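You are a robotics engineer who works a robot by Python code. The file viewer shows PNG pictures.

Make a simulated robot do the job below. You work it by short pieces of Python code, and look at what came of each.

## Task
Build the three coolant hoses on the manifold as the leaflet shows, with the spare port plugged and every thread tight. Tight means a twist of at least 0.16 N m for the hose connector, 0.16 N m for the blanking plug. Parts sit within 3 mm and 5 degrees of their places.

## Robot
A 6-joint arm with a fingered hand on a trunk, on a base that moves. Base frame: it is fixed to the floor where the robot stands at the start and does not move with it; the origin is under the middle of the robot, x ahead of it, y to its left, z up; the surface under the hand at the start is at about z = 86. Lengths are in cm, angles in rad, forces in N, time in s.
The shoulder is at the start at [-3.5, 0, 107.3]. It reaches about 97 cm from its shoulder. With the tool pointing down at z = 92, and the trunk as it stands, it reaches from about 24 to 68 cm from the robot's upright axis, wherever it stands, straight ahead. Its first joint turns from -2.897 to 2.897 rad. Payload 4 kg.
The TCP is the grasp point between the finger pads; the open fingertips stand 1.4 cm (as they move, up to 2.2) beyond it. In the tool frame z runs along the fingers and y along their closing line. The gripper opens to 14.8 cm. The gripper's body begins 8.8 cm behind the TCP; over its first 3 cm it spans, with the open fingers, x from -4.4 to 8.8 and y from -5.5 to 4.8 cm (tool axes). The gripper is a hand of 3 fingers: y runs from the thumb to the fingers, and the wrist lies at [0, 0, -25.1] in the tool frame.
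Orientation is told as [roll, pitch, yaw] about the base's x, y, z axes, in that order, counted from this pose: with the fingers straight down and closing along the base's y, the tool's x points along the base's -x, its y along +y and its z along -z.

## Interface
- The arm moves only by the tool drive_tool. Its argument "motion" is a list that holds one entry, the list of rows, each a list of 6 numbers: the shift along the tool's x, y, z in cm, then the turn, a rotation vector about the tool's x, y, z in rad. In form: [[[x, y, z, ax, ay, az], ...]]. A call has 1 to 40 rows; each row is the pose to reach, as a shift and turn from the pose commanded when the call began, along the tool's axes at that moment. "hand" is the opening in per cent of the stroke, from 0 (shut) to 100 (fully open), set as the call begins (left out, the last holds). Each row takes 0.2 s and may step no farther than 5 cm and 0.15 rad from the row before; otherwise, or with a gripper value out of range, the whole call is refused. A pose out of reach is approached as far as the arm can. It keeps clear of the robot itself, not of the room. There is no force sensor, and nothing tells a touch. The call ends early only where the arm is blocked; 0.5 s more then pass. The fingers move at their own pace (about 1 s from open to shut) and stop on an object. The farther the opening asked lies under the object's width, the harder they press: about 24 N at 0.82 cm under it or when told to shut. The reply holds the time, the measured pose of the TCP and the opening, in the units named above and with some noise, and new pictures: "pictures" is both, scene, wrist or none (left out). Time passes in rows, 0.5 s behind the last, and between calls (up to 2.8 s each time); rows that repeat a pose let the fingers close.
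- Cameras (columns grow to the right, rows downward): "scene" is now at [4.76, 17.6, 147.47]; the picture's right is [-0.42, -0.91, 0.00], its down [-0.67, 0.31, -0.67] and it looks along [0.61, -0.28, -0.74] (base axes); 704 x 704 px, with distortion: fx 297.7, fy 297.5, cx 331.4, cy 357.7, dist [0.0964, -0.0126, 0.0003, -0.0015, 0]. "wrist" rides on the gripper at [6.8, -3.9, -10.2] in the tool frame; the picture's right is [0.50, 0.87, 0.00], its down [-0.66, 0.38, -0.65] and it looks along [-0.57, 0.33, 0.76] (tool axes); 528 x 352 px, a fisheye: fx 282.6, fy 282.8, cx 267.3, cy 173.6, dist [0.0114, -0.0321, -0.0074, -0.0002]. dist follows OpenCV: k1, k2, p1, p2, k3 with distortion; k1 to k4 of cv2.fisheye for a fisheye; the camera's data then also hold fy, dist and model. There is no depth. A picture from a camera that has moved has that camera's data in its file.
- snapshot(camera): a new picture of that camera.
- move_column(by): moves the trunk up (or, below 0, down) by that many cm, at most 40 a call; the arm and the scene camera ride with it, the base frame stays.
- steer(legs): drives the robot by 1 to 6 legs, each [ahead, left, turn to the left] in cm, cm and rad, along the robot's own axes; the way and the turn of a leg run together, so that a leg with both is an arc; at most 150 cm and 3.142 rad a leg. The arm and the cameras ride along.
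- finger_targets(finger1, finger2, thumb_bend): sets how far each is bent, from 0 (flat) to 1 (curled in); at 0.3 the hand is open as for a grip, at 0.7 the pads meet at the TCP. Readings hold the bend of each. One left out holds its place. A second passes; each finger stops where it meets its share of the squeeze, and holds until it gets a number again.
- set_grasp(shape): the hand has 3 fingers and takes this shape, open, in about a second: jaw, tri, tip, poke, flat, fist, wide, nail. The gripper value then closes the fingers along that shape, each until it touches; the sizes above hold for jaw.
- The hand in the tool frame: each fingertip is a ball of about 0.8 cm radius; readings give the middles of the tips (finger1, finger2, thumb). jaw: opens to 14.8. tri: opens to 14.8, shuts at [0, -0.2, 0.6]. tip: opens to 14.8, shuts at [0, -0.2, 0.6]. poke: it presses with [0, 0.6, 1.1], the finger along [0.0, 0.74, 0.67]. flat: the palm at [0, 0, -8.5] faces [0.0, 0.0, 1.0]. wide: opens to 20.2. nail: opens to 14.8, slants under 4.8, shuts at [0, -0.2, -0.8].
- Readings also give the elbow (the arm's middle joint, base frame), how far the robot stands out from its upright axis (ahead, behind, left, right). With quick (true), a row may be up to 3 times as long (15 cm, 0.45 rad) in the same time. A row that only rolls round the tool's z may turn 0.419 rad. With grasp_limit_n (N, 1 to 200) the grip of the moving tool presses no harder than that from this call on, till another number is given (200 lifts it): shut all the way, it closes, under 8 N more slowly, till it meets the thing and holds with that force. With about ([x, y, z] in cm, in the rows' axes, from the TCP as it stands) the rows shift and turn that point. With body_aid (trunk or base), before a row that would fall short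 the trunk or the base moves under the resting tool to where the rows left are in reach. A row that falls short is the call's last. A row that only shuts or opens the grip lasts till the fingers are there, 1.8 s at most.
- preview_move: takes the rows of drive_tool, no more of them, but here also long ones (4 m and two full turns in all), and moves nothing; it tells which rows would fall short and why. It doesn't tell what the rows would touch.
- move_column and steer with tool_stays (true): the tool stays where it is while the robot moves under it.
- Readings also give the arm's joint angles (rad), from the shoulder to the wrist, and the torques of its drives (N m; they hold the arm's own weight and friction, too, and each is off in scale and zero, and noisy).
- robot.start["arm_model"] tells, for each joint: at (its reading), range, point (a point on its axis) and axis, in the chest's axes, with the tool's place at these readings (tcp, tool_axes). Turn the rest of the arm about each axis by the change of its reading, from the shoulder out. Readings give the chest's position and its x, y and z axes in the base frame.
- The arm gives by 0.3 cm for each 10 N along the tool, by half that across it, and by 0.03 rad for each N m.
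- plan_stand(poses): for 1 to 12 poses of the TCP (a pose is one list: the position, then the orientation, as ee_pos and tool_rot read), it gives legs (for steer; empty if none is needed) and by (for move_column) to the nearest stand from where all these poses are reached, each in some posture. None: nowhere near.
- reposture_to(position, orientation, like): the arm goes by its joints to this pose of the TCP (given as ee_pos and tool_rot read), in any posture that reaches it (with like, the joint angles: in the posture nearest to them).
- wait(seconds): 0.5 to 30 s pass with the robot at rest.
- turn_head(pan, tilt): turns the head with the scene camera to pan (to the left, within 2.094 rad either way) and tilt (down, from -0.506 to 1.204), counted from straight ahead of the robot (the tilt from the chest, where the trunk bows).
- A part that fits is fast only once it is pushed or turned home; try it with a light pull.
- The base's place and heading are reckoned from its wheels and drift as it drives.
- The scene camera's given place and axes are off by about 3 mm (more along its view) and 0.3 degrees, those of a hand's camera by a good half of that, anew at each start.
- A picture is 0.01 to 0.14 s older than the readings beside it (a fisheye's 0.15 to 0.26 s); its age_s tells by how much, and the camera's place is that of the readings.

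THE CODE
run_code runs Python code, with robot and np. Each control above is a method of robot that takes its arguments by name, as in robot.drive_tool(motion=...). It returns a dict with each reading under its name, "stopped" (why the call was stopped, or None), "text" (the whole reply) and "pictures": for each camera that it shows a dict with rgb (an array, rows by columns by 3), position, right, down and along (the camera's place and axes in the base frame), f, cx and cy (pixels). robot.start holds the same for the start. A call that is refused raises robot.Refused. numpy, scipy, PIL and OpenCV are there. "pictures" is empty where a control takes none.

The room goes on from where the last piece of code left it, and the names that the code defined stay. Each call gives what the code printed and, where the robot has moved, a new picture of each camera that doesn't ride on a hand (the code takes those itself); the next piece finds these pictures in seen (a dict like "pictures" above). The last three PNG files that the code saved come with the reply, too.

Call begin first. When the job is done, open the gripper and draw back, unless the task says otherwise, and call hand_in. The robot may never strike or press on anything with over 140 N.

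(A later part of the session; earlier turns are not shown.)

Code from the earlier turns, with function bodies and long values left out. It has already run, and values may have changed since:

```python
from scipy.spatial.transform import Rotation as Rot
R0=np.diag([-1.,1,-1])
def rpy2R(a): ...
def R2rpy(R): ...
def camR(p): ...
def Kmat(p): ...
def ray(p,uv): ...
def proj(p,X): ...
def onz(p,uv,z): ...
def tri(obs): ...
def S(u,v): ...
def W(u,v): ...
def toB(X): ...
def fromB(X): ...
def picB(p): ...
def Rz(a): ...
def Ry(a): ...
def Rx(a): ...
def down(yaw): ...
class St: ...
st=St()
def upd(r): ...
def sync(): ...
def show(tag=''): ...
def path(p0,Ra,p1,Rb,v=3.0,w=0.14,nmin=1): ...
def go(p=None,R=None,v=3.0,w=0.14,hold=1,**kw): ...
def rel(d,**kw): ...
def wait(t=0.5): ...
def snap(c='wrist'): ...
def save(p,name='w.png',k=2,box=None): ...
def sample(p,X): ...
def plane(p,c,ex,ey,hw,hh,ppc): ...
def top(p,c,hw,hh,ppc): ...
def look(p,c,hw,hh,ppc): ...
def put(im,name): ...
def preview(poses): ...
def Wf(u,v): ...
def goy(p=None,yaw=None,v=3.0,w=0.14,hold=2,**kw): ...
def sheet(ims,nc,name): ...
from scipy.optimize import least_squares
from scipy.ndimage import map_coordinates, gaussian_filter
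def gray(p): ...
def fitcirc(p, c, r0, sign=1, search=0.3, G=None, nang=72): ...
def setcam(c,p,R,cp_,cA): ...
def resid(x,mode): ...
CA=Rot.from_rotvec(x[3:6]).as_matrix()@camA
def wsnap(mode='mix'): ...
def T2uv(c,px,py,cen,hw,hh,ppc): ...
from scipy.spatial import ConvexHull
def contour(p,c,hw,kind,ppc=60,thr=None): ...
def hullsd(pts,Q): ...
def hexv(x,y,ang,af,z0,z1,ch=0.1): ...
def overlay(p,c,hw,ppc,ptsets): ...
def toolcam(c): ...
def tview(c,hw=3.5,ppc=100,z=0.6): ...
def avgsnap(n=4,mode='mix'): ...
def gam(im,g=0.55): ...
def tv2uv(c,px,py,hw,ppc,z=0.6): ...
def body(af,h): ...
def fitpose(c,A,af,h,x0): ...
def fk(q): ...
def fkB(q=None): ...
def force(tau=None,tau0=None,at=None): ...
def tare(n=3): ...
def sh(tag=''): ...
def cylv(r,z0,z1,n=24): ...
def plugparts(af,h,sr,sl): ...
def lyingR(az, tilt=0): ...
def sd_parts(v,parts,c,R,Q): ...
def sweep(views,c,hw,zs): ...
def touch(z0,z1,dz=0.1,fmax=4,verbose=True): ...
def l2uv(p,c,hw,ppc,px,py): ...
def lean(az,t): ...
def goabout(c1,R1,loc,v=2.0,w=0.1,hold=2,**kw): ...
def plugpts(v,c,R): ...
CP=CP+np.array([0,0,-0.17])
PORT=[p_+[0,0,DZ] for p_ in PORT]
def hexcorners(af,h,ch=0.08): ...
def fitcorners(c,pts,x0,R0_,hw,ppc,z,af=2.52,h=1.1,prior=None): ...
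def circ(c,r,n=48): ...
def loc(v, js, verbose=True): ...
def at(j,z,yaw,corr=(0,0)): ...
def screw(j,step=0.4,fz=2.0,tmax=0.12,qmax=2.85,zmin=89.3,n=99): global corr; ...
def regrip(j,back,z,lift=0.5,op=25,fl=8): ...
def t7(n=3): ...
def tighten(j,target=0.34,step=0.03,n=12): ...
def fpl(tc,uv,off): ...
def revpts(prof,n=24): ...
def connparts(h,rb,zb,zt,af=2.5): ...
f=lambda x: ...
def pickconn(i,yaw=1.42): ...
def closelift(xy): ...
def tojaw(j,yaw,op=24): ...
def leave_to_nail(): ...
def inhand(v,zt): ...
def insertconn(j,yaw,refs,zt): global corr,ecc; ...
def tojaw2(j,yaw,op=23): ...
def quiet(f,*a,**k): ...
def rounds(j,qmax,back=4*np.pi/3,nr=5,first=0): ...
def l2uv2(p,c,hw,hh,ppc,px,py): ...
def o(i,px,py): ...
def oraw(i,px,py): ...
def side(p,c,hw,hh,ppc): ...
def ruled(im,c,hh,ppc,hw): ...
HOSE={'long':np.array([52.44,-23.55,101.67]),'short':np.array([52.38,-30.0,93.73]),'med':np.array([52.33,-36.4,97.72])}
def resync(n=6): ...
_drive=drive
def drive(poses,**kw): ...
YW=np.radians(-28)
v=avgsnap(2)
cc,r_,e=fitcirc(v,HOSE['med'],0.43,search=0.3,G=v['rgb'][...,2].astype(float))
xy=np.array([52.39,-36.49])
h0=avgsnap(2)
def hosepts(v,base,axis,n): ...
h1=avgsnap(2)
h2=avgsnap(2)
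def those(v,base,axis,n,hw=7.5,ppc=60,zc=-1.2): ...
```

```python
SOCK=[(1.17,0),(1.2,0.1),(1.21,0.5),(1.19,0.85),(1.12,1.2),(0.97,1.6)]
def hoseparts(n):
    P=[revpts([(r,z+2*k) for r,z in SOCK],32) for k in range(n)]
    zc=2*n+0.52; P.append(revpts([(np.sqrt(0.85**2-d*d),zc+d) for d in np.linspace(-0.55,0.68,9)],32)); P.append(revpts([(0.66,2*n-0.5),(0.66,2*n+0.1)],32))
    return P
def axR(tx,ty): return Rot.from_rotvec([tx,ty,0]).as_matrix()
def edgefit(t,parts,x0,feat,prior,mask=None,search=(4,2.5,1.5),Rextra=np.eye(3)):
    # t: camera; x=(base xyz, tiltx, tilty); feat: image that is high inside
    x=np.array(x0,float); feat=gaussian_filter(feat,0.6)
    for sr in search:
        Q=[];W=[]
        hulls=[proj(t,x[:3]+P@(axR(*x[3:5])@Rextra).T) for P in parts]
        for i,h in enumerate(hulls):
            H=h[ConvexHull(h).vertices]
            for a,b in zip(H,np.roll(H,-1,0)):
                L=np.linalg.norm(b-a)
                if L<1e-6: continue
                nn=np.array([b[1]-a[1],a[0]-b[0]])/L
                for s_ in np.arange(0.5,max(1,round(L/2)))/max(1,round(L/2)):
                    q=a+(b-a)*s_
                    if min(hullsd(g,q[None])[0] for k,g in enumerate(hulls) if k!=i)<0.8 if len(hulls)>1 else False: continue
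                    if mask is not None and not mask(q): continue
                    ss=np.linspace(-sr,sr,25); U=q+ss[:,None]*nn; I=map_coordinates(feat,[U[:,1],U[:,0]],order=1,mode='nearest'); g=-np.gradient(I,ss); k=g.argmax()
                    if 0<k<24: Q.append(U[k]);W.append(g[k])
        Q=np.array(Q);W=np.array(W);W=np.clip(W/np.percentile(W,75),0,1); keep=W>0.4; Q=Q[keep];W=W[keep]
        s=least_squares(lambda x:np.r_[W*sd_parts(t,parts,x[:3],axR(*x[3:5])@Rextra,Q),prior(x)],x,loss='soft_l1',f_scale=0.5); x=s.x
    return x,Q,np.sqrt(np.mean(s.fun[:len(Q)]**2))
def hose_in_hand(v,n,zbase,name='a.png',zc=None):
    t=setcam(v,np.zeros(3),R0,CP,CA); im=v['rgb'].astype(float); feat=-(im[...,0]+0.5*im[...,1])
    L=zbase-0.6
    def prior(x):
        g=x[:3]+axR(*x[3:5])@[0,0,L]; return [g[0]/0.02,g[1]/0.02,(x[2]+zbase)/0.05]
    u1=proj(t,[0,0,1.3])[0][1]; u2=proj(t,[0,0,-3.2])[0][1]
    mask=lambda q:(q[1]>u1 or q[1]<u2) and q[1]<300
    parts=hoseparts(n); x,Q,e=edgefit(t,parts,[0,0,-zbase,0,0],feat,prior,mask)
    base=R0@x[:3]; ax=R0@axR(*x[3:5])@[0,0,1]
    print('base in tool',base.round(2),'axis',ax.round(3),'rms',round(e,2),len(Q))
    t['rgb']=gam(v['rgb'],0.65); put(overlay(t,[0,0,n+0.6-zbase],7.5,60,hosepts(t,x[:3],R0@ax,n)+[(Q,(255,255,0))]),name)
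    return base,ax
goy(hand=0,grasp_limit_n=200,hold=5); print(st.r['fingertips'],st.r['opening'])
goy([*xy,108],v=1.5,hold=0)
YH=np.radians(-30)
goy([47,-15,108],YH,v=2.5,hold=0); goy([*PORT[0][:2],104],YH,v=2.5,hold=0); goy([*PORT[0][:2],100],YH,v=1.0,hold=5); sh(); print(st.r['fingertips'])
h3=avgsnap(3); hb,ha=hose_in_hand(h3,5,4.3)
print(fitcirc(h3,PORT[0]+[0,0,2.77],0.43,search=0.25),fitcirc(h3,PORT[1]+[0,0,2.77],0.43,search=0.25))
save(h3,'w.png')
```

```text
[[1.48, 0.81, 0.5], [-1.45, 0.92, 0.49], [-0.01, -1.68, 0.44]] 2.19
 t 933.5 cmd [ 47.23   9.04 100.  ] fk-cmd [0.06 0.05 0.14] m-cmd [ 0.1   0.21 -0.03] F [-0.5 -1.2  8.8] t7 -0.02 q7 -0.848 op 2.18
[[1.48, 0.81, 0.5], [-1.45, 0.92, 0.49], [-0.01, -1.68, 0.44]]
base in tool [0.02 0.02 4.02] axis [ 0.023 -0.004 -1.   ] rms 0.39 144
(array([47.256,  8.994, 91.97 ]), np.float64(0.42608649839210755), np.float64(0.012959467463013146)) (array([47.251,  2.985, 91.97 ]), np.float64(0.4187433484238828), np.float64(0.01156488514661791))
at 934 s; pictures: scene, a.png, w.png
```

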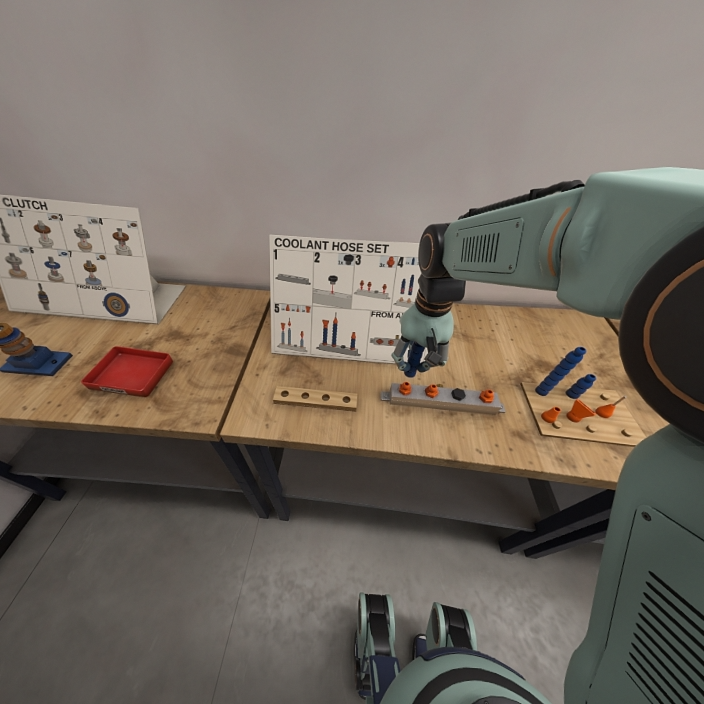

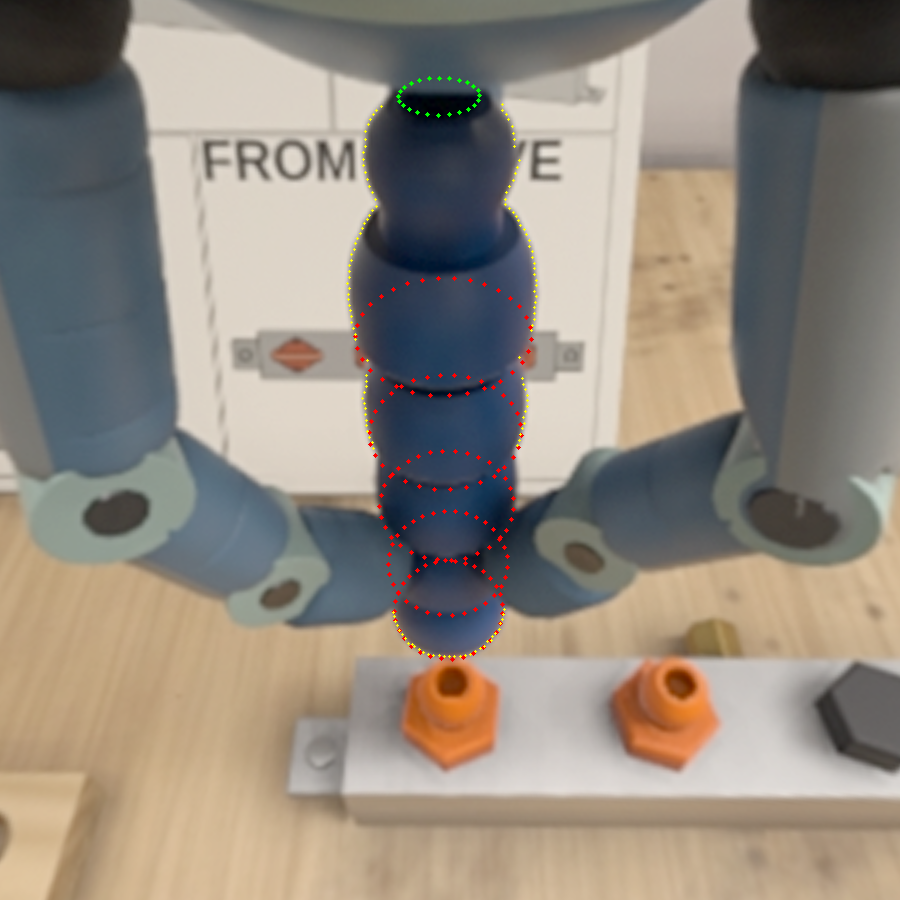

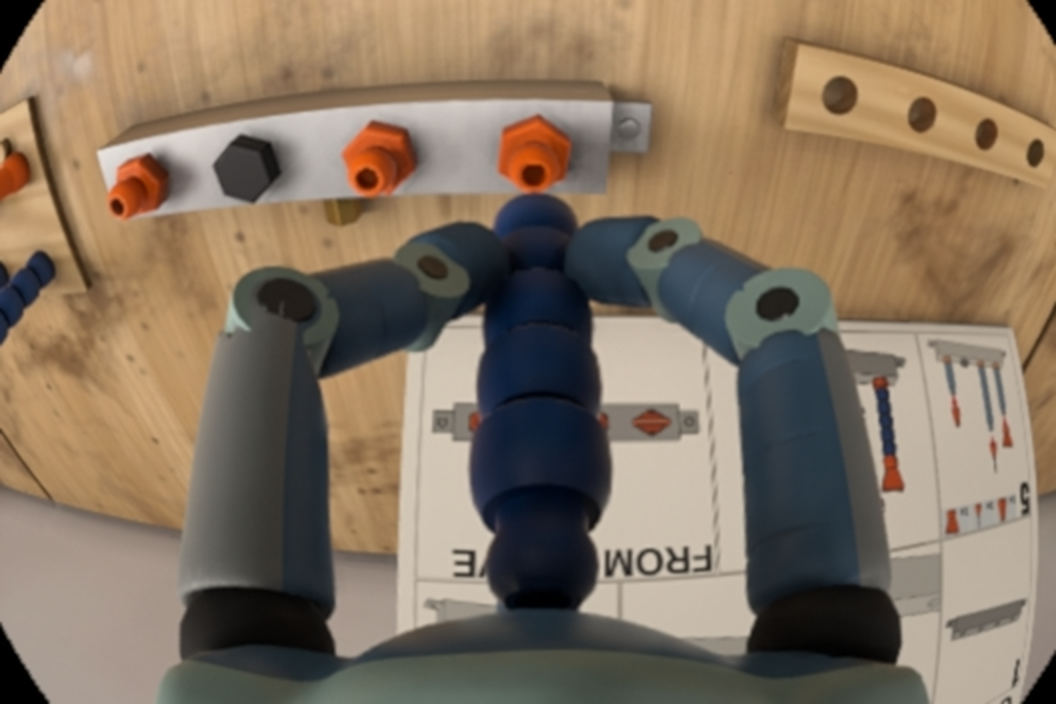

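```python
def press(xy,z0,zend,fmax=30,dz=0.1,lat=True):
    xy=np.array(xy,float); z=z0; T=[]
    while z>zend:
        z-=dz; F=force()
        if lat: xy=xy+np.clip(F[:2]*0.008,-0.03,0.03)*(np.abs(F[:2])>1.5)
        r=go([*xy,z],hold=1); F=force(); P=fkB()[0]; T.append((z,P[2],F[2]))
        print('z %.2f fkz %.2f mz %.2f'%(z,P[2],st.p[2]),'dxy',(P-st.cp)[:2].round(2),'F',F.round(1),'op',r['opening'],'tipz',[t_[2] for t_ in r['fingertips']])
        if F[2]>fmax or r['stopped']: break
    return T
tgt=np.array([47.24,9.01])-(st.cR@hb)[:2]
goy([*tgt,96.8],v=0.6,hold=0); goy([*tgt,96.5],v=0.2,hold=3); tare(3); sh()
h4=avgsnap(2); put(gam(tview(h4,3.5,110,z=4),0.7),'b.png')
T=press(tgt,96.5,94.4,fmax=15)
wait(0.5); h5=avgsnap(2); hose_in_hand(h5,5,4.1)
```

```text
t 937.1 cmd [47.25  8.98 96.5 ] fk-cmd [-0.07  0.02  0.12] m-cmd [0.02 0.02 0.07] F [-0.1 -0.1 -0. ] t7 0.03 q7 -0.848 op 2.18
z 96.40 fkz 96.52 mz 96.45 dxy [-0.08  0.09] F [-0.   0.2 -0. ] op 2.18 tipz [0.5, 0.49, 0.44]
z 96.30 fkz 96.37 mz 96.40 dxy [0.02 0.05] F [-0.   0.   0.2] op 2.18 tipz [0.5, 0.49, 0.44]
z 96.20 fkz 96.32 mz 96.21 dxy [0.11 0.07] F [ 0.  -0.1  0.4] op 2.18 tipz [0.5, 0.49, 0.44]
z 96.10 fkz 96.32 mz 96.21 dxy [0.11 0.07] F [ 0.1 -0.1 -0.1] op 2.18 tipz [0.5, 0.49, 0.44]
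z 96.00 fkz 96.16 mz 96.09 dxy [0.03 0.06] F [ 0.1 -0.1  0.4] op 2.18 tipz [0.5, 0.49, 0.44]
z 95.90 fkz 95.99 mz 96.03 dxy [0.03 0.03] F [0.1 0.2 0.1] op 2.18 tipz [0.5, 0.49, 0.44]
z 95.80 fkz 95.89 mz 95.88 dxy [0.04 0.14] F [-0.2  0.   0.2] op 2.18 tipz [0.5, 0.49, 0.44]
z 95.70 fkz 95.79 mz 95.72 dxy [0.01 0.14] F [-0.1  0.   0.2] op 2.18 tipz [0.5, 0.49, 0.44]
z 95.60 fkz 95.76 mz 95.54 dxy [0.03 0.14] F [-0.4 -0.2  0. ] op 2.18 tipz [0.5, 0.49, 0.44]
z 95.50 fkz 95.59 mz 95.58 dxy [-0.06  0.13] F [-0.7 -0.2  1. ] op 2.18 tipz [0.5, 0.49, 0.44]
z 95.40 fkz 95.43 mz 95.35 dxy [-0.07  0.14] F [-0.5 -0.2 -0.2] op 2.18 tipz [0.5, 0.49, 0.44]
z 95.30 fkz 95.37 mz 95.31 dxy [-0.08  0.14] F [-0.4 -0.3  0.6] op 2.18 tipz [0.5, 0.49, 0.44]
z 95.20 fkz 95.28 mz 95.22 dxy [0.04 0.06] F [-1.  -0.3 -0.5] op 2.18 tipz [0.5, 0.49, 0.44]
z 95.10 fkz 95.12 mz 95.08 dxy [-0.02  0.05] F [-1.  -0.3  0.7] op 2.18 tipz [0.5, 0.49, 0.44]
z 95.00 fkz 95.09 mz 94.97 dxy [0.01 0.06] F [-0.2 -0.1 -0.2] op 2.18 tipz [0.5, 0.49, 0.44]
z 94.90 fkz 95.03 mz 94.95 dxy [-0.03  0.06] F [-0.6 -0.1  3.2] op 2.17 tipz [0.5, 0.49, 0.51]
z 94.80 fkz 95.03 mz 94.93 dxy [0.03 0.07] F [-1.5 -0.2  3.2] op 2.25 tipz [0.5, 0.49, 0.43]
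z 94.70 fkz 95.01 mz 94.96 dxy [-0.02  0.1 ] F [-2.8 -0.7  5.5] op 2.21 tipz [0.5, 0.49, 0.43]
z 94.60 fkz 95.02 mz 95.03 dxy [0.07 0.01] F [-2.4 -0.5  7.2] op 2.21 tipz [0.5, 0.49, 0.43]
z 94.50 fkz 94.97 mz 95.01 dxy [0.06 0.  ] F [-2.3 -0.3  9.9] op 2.22 tipz [0.5, 0.49, 0.43]
z 94.40 fkz 95.01 mz 95.00 dxy [0.09 0.01] F [-1.  -0.3 11.6] op 2.26 tipz [0.5, 0.49, 0.43]
z 94.30 fkz 94.98 mz 94.98 dxy [0.15 0.02] F [-2.2 -0.1 14.1] op 2.26 tipz [0.5, 0.49, 0.43]
base in tool [ 0.15 -0.03  3.93] axis [ 0.004  0.008 -1.   ] rms 0.39 125
at 949 s; pictures: scene, b.png, a.png
```

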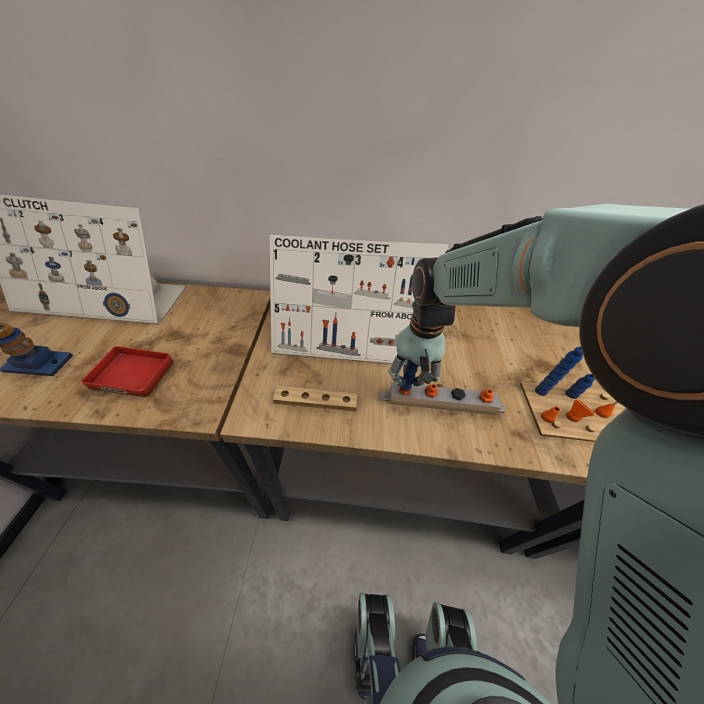

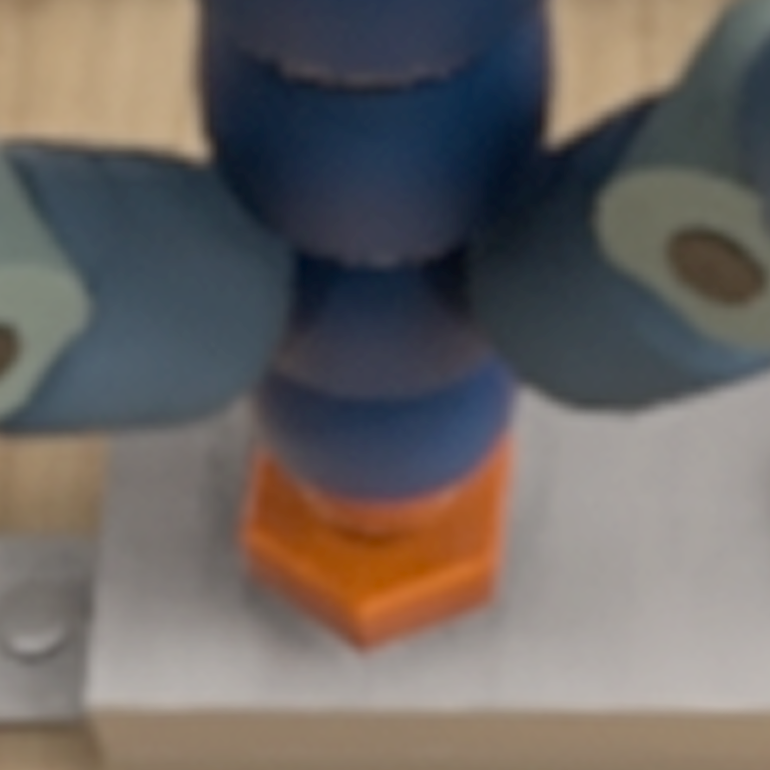

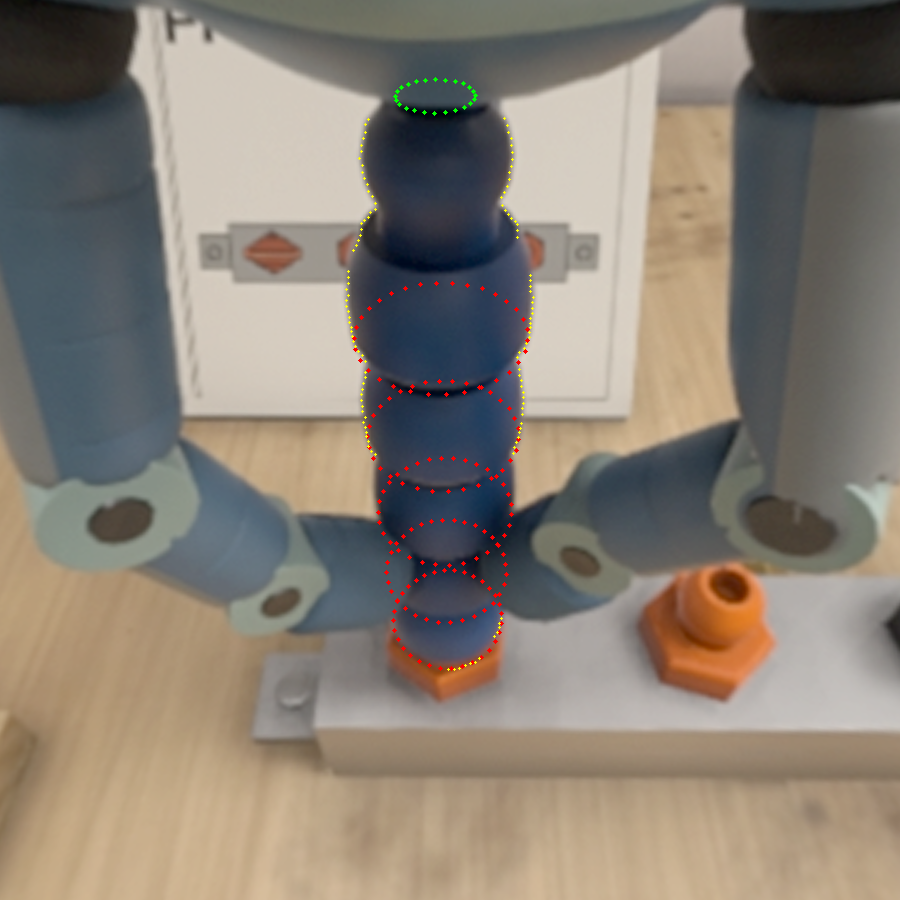

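```python
T=press(st.cp[:2],st.cp[2],93.4,fmax=36)
wait(0.5); h6=avgsnap(2); hose_in_hand(h6,5,4.0)
sheet([gam(tview(k,3,130,z=4),0.7) for k in(h5,h6)],2,'b.png')
```

```text
z 94.20 fkz 94.99 mz 94.87 dxy [0.17 0.02] F [-3.2 -0.1 16.9] op 2.28 tipz [0.5, 0.49, 0.43]
z 94.10 fkz 94.97 mz 94.85 dxy [0.14 0.08] F [-1.4 -0.2 17.9] op 2.29 tipz [0.5, 0.49, 0.43]
z 94.00 fkz 94.97 mz 94.85 dxy [0.14 0.08] F [-1.5 -0.3 18.3] op 2.29 tipz [0.5, 0.49, 0.43]
z 93.90 fkz 94.95 mz 94.84 dxy [0.15 0.08] F [-1.1 -0.3 20.8] op 2.29 tipz [0.5, 0.49, 0.43]
z 93.80 fkz 94.96 mz 94.82 dxy [0.17 0.09] F [-1.  -0.2 23. ] op 2.32 tipz [0.5, 0.49, 0.43]
z 93.70 fkz 94.97 mz 94.80 dxy [0.23 0.1 ] F [-1.1 -0.3 25.3] op 2.33 tipz [0.4, 0.34, 0.43]
z 93.60 fkz 94.96 mz 94.80 dxy [0.23 0.1 ] F [-1.3 -0.4 25.8] op 2.33 tipz [0.4, 0.34, 0.43]
z 93.50 fkz 94.80 mz 94.77 dxy [0.17 0.09] F [-2.9 -0.4 28. ] op 2.37 tipz [0.4, 0.34, 0.43]
z 93.40 fkz 94.87 mz 94.77 dxy [0.23 0.1 ] F [-1.8 -0.3 28. ] op 2.4 tipz [0.4, 0.34, 0.43]
z 93.30 fkz 94.82 mz 94.74 dxy [0.27 0.1 ] F [-3.  -0.4 32.2] op 2.41 tipz [0.4, 0.34, 0.43]
base in tool [ 0.04 -0.01  3.79] axis [ 0.01   0.005 -1.   ] rms 0.45 113
at 955 s; pictures: scene, a.png, b.png
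```

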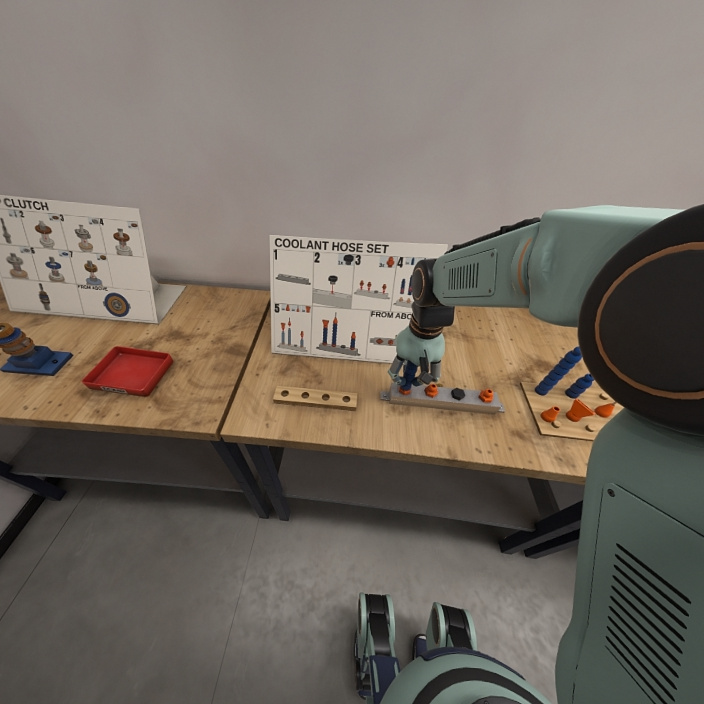

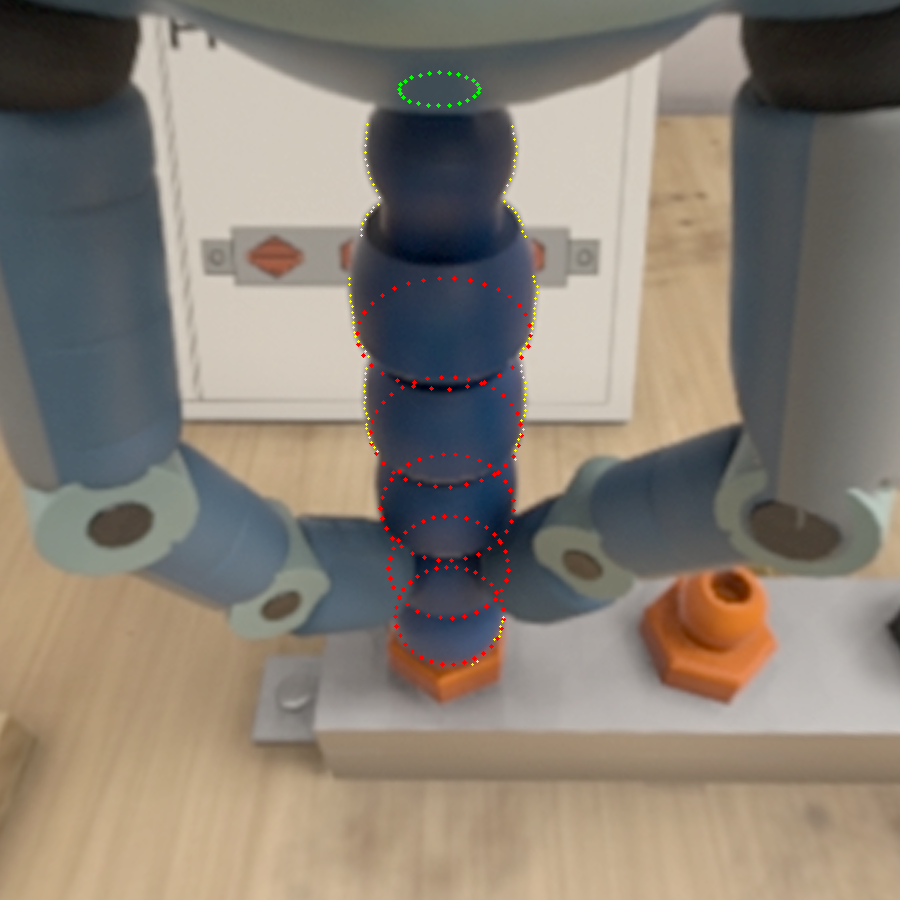

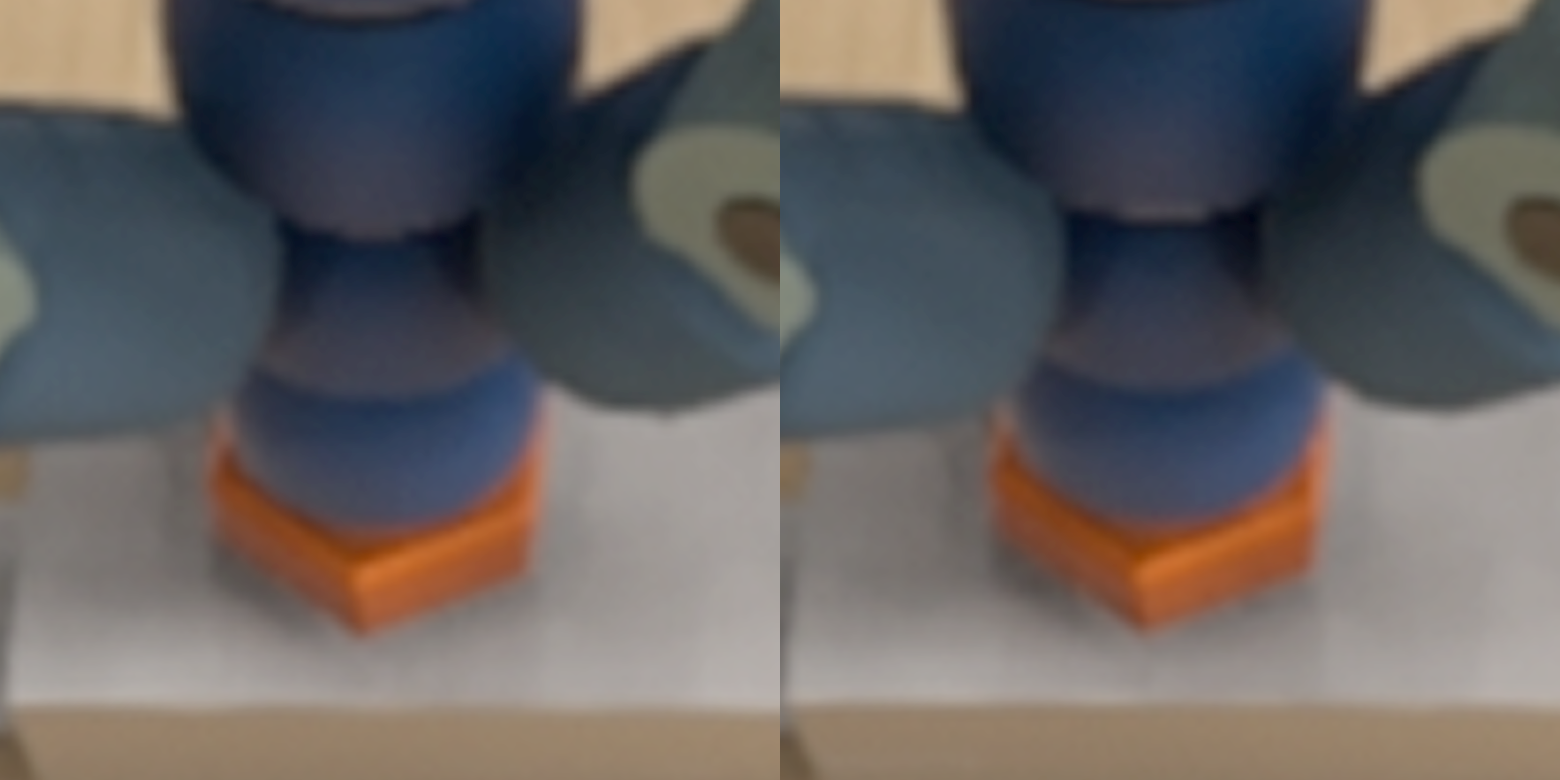

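```python
def pull(zlist,fmin=-7):
    for z in zlist:
        r=go([*st.cp[:2],z],v=0.2,hold=1); F=force(); P=fkB()[0]
        print('z %.2f fkz %.2f mz %.2f'%(z,P[2],st.p[2]),'dxy',(P-st.cp)[:2].round(2),'F',F.round(1),'op',r['opening'])
        if F[2]<fmin: break
go([tgt[0]-0.03,tgt[1],94.0],v=0.2,hold=0)
pull([94.4,94.7,94.85,95.0,95.1,95.2,95.3,95.4])
wait(0.5); h7=avgsnap(2)
sheet([gam(tview(k,3,130,z=4),0.7) for k in(h6,h7)],2,'b.png')
```

```text
z 94.40 fkz 94.96 mz 94.88 dxy [0.09 0.05] F [-3.5  2.4 10. ] op 2.38
z 94.70 fkz 94.95 mz 94.93 dxy [0.03 0.1 ] F [-2.7  0.5  6.2] op 2.34
z 94.85 fkz 95.10 mz 94.96 dxy [0.03 0.1 ] F [-2.9 -0.   2.1] op 2.36
z 95.00 fkz 95.09 mz 94.98 dxy [0.03 0.1 ] F [-3.  -0.1 -1.6] op 2.34
z 95.10 fkz 95.06 mz 95.03 dxy [-0.06  0.05] F [-0.3  0.  -5.7] op 2.36
z 95.20 fkz 95.06 mz 95.03 dxy [-0.07  0.08] F [-0.9 -0.  -5.4] op 2.35
z 95.30 fkz 95.07 mz 95.05 dxy [-0.   0.1] F [-2.6 -0.1 -7.7] op 2.29
at 961 s; pictures: scene, b.png
```

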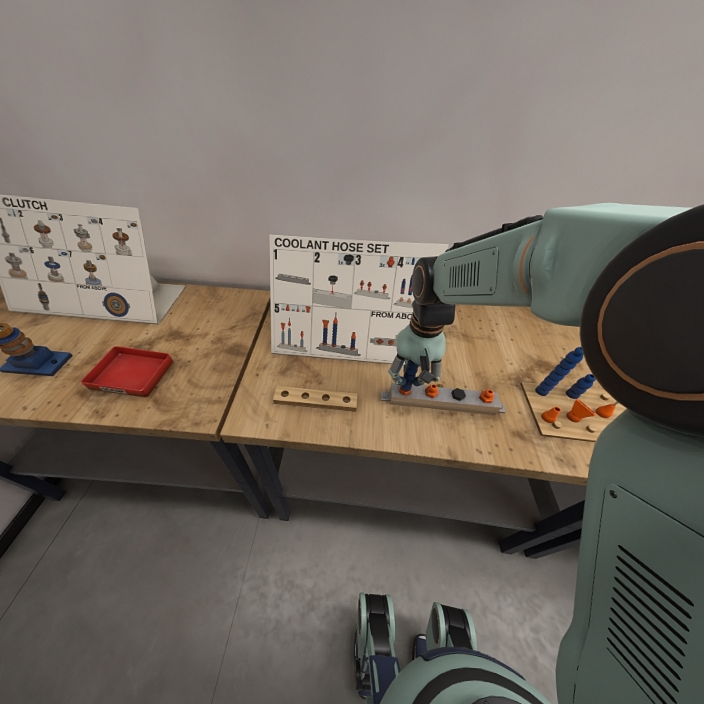

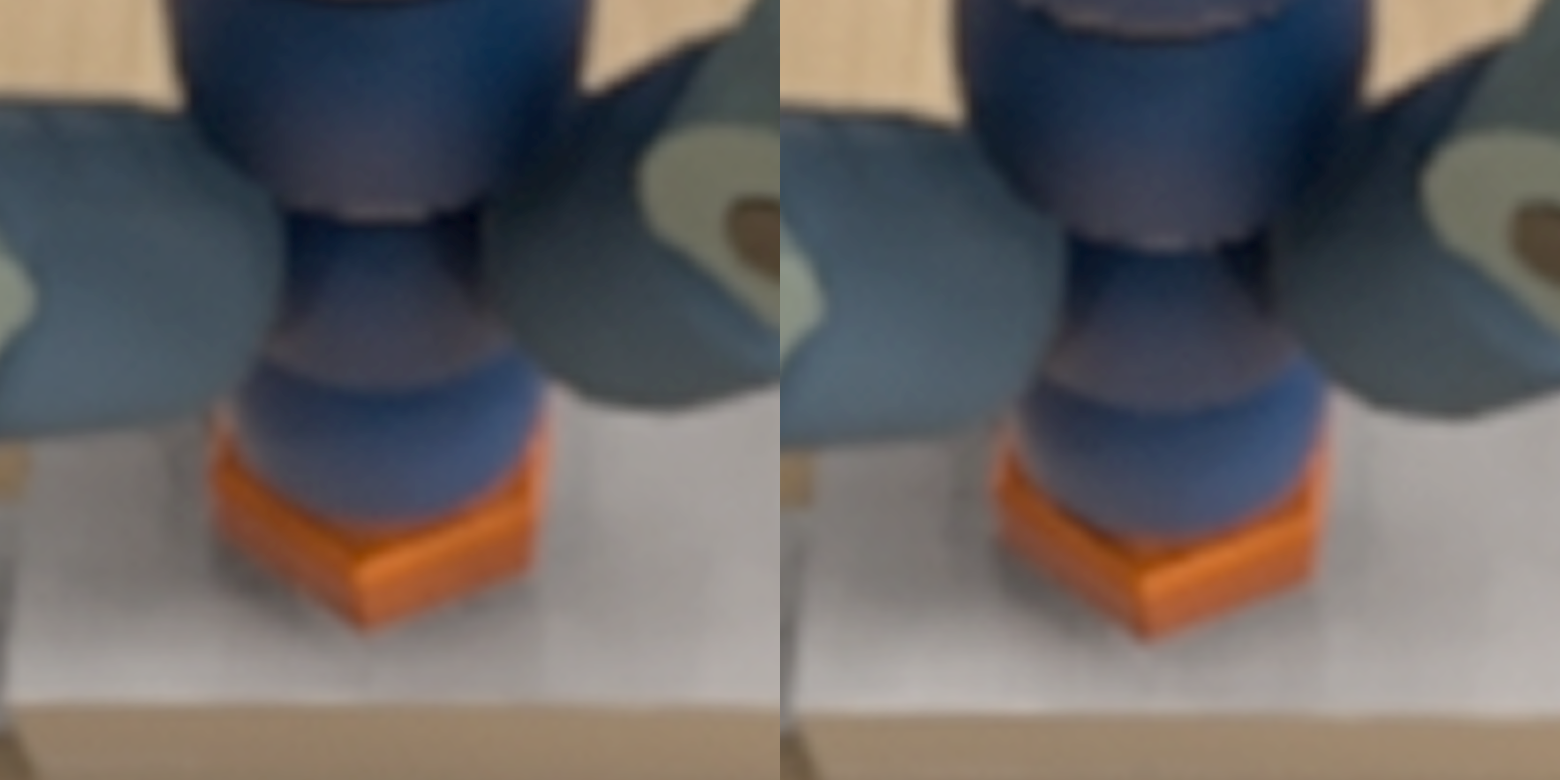

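```python
go([*st.cp[:2],94.95],hold=1); goy(hand=28,hold=4); sh()
goy([*st.cp[:2],106.5],v=1.2,hold=4); v=avgsnap(2)
print('top of medium',fitcirc(v,PORT[0]+[0,0,12.8],0.42,search=0.3,G=v['rgb'][...,2].astype(float)))
YL=np.radians(60)
goy([50,-12,108],0.3,hold=0); goy([*HOSE['long'][:2],108],YL,hold=0)
goy([*HOSE['long'][:2],104.5],YL,v=1.5,hold=5); sh(); v=avgsnap(2)
cc,r_,e=fitcirc(v,HOSE['long'],0.42,search=0.3,G=v['rgb'][...,2].astype(float)); print(cc,r_,e)
put(overlay(v,HOSE['long']+[0,0,-2],5,90,[(proj(v,circ(cc,r_)),(0,255,0)),(proj(v,circ([*cc[:2],86.52],1.2)),(255,0,0))]),'a.png')
```

```text
t 963.0 cmd [47.22  8.98 94.95] fk-cmd [0.14 0.08 0.12] m-cmd [0.09 0.09 0.08] F [ 0.  -0.1 -0.2] t7 0.02 q7 -0.848 op 4.15
top of medium (array([ 47.194,   9.077, 102.   ]), np.float64(0.42936757841832085), np.float64(0.02848783150899073))
!! SHORT time_s: 969.7
ee_pos: [69.66, -29.1, 108.04]
tool_rot: [0.001, 0.008, 1.419]
opening: 4.15
shape: jaw
bend: [0.59, 0.59, 0.59]
fingertips: [[2.41, 1.49, 0.57], [-2.44, 1.46, 0.66], [-0.02, -2.92, 0.58]]
joint angles: [0.431, 0.494, 0.0, 1.08, 0.065, 1.417, -3.009]
joint torques: [1.4, -20.19, 0.02, -8.09, -0.12, -0.16, 0.03]
elbow: [35.07, -28.53, 134.81]
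out of reach, approached as far as the arm
 t 971.4 cmd [ 52.44 -23.55 104.5 ] fk-cmd [0.01 0.67 0.08] m-cmd [-0.01  0.69 -0.1 ] F [ 0.4  0.4 -4.6] t7 -0.02 q7 -3.007 op 4.15
[ 52.463 -23.471 101.67 ] 0.6370164058549708 0.03458587457370328
at 971 s; pictures: scene, a.png
```

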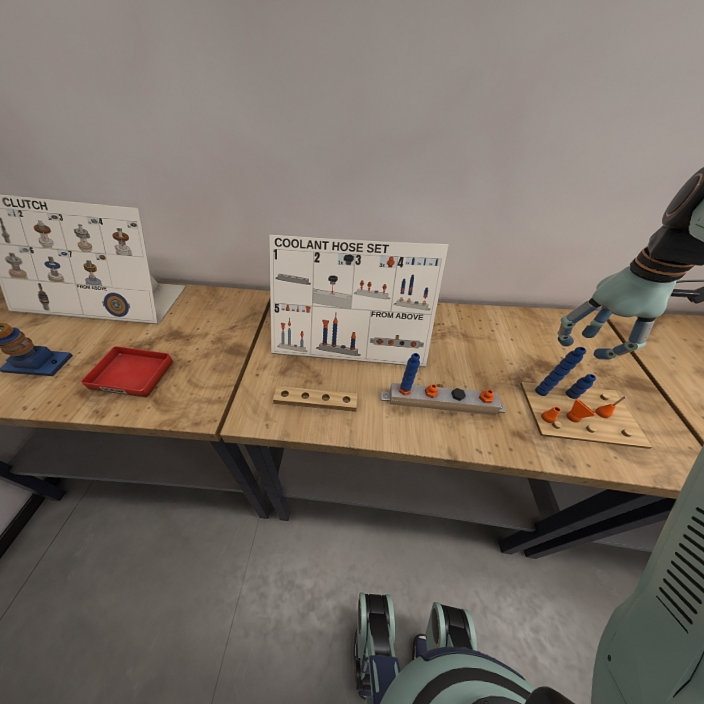

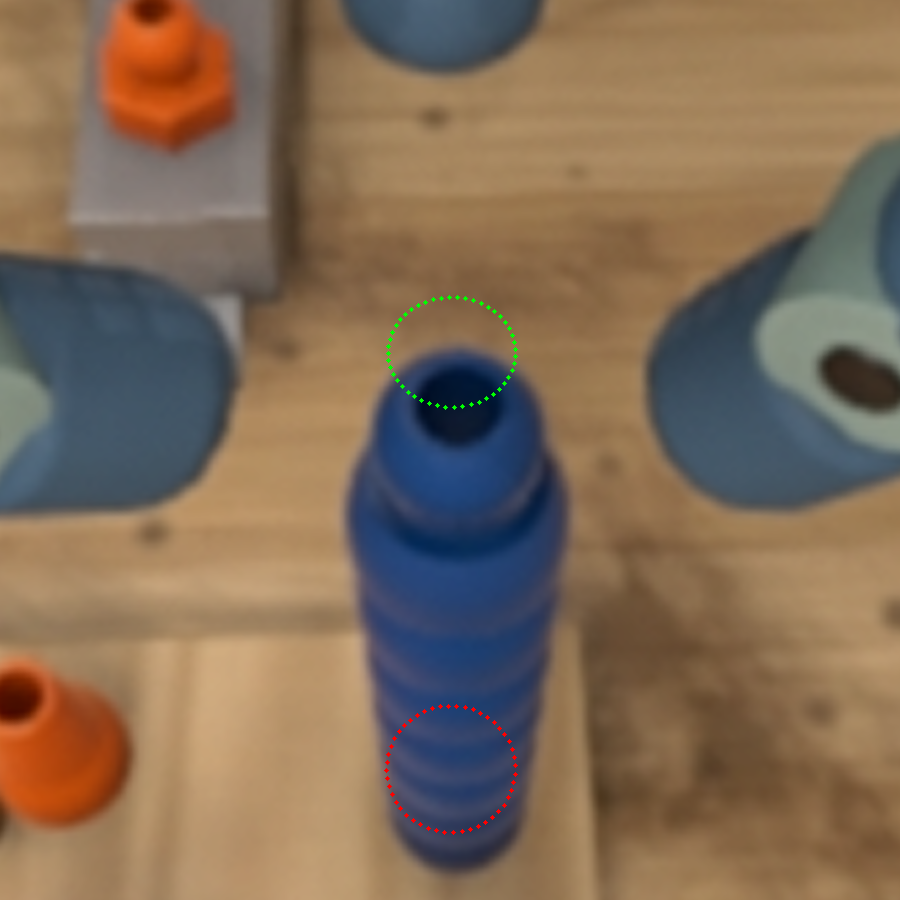

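```python
sync(); st.yaw=R2rpy(st.cR)[2]
YL=np.radians(-60)
goy([52.4,-23.5,108],0.5,hold=0); goy(None,YL,hold=1)
resync(); resync()
goy([*HOSE['long'][:2],104.5],YL,v=1.5,hold=5); sh(); v=avgsnap(2)
cc,r_,e=fitcirc(v,HOSE['long'],0.42,search=0.3,G=v['rgb'][...,2].astype(float)); print(cc,r_,e)
put(overlay(v,HOSE['long']+[0,0,-2],5,90,[(proj(v,circ(cc,r_)),(0,255,0)),(proj(v,circ([*cc[:2],86.52],1.2)),(255,0,0))]),'a.png')
```

```text
[ 0.026 -0.062  0.042] [-0.047 -0.061  0.076] [ 0.001 -0.001  0.004]
[ 0.084 -0.087  0.085] [ 0.039 -0.131  0.076] [ 0.001 -0.002  0.   ]
 t 991.9 cmd [ 52.44 -23.55 104.5 ] fk-cmd [-0.03  0.18  0.2 ] m-cmd [-0.01  0.2  -0.02] F [ 0.4  0.3 -4.3] t7 0.04 q7 -0.974 op 4.15
[ 52.604 -23.595 101.67 ] 0.41996745621645193 0.008820744046651743
at 992 s; pictures: scene, a.png
```

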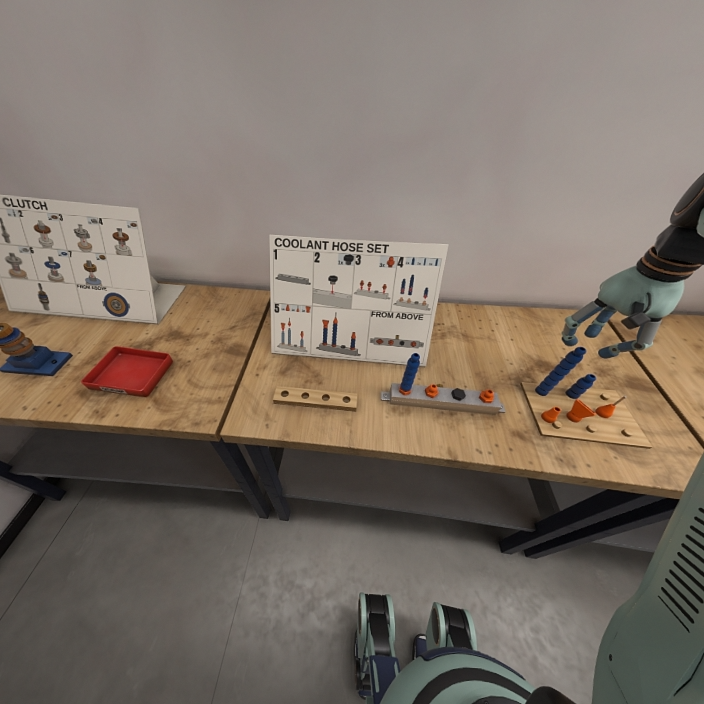

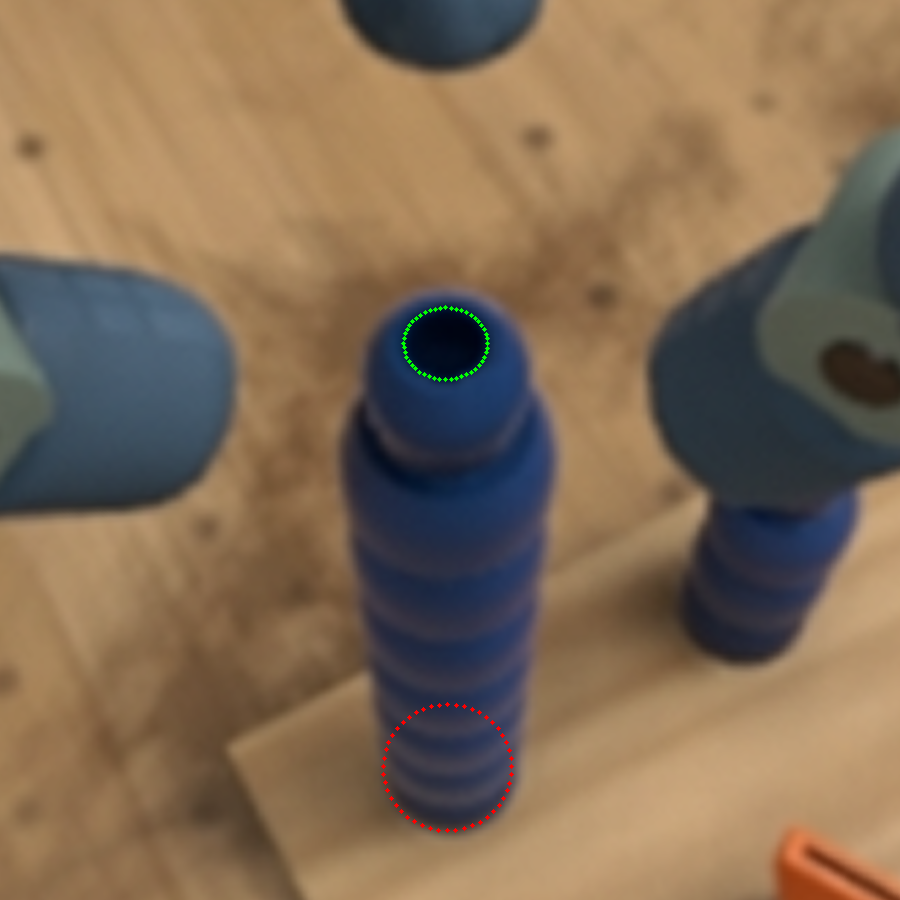

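```python
def pickhose(xy,zs,n):
    tare(2)
    for z in zs:
        goy([*xy,z],v=0.7,hold=1); sh()
        if force()[2]>5: print('contact!'); return False
    wait(0.5); a=avgsnap(2); z0=zs[-1]
    tare(2); goy(hand=0,grasp_limit_n=8,hold=6); sh(); print(st.r['fingertips'])
    for dz in (0.3,0.7,1.3,2.1):
        goy([*xy,z0+dz],v=0.2,hold=1); sh()
        if abs(force()[2])>8: return False
    goy(hand=0,grasp_limit_n=200,hold=5); print(st.r['fingertips'],st.r['opening'])
    b=avgsnap(2); zb=z0-86.52
    sheet([those(k,[0,0,zb],[0,0,-1],n,zc=zb-n-0.6) for k in(a,b)],2,'b.png'); return True
xy=np.array([52.55,-23.6])
print(pickhose(xy,(101,98.5,96.3,94.75),7))
```

```text
t 994.0 cmd [ 52.55 -23.6  101.  ] fk-cmd [-0.02  0.1   0.15] m-cmd [-0.07  0.14  0.01] F [ 0.   0.4 -0.2] t7 -0.02 q7 -0.977 op 4.15
 t 995.3 cmd [ 52.55 -23.6   98.5 ] fk-cmd [0.01 0.12 0.19] m-cmd [-0.02  0.08  0.06] F [-0.3  0.1  0.7] t7 -0.01 q7 -0.979 op 4.15
 t 996.4 cmd [ 52.55 -23.6   96.3 ] fk-cmd [-0.05  0.18  0.07] m-cmd [0.07 0.11 0.07] F [ 0.1 -0.  -0.9] t7 0.0 q7 -0.979 op 4.15
 t 997.5 cmd [ 52.55 -23.6   94.75] fk-cmd [-0.08  0.18  0.12] m-cmd [-0.02  0.25 -0.02] F [ 0.   0.1 -0.8] t7 0.01 q7 -0.979 op 4.15
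 t 1000.7 cmd [ 52.55 -23.6   94.75] fk-cmd [-0.08  0.18  0.12] m-cmd [-0.    0.25  0.  ] F [-0.   0.1 -0.1] t7 -0.01 q7 -0.979 op 1.95
[[1.6, 0.83, 0.6], [-1.49, 1.0, 0.73], [0.02, -1.8, 0.62]]
 t 1001.4 cmd [ 52.55 -23.6   95.05] fk-cmd [-0.02  0.18  0.11] m-cmd [-0.01  0.26  0.04] F [-0.2 -0.1 -0.8] t7 0.02 q7 -0.979 op 1.94
 t 1002.5 cmd [ 52.55 -23.6   95.45] fk-cmd [-0.03  0.22  0.08] m-cmd [-0.01  0.15 -0.04] F [-0.3  0.  -0.5] t7 -0.01 q7 -0.979 op 1.82
 t 1003.6 cmd [ 52.55 -23.6   96.05] fk-cmd [-0.09  0.17  0.07] m-cmd [-0.    0.18  0.11] F [ 0.1 -0.1 -1.1] t7 0.04 q7 -0.979 op 1.86
 t 1004.8 cmd [ 52.55 -23.6   96.85] fk-cmd [-0.09  0.05  0.06] m-cmd [0.   0.01 0.  ] F [-0.4  0.1 -0.3] t7 -0.04 q7 -0.981 op 1.86
[[1.55, 0.95, 0.44], [-1.55, 0.85, 0.6], [0.07, -1.66, 0.53]] 1.91
True
at 1006 s; pictures: scene, b.png
```

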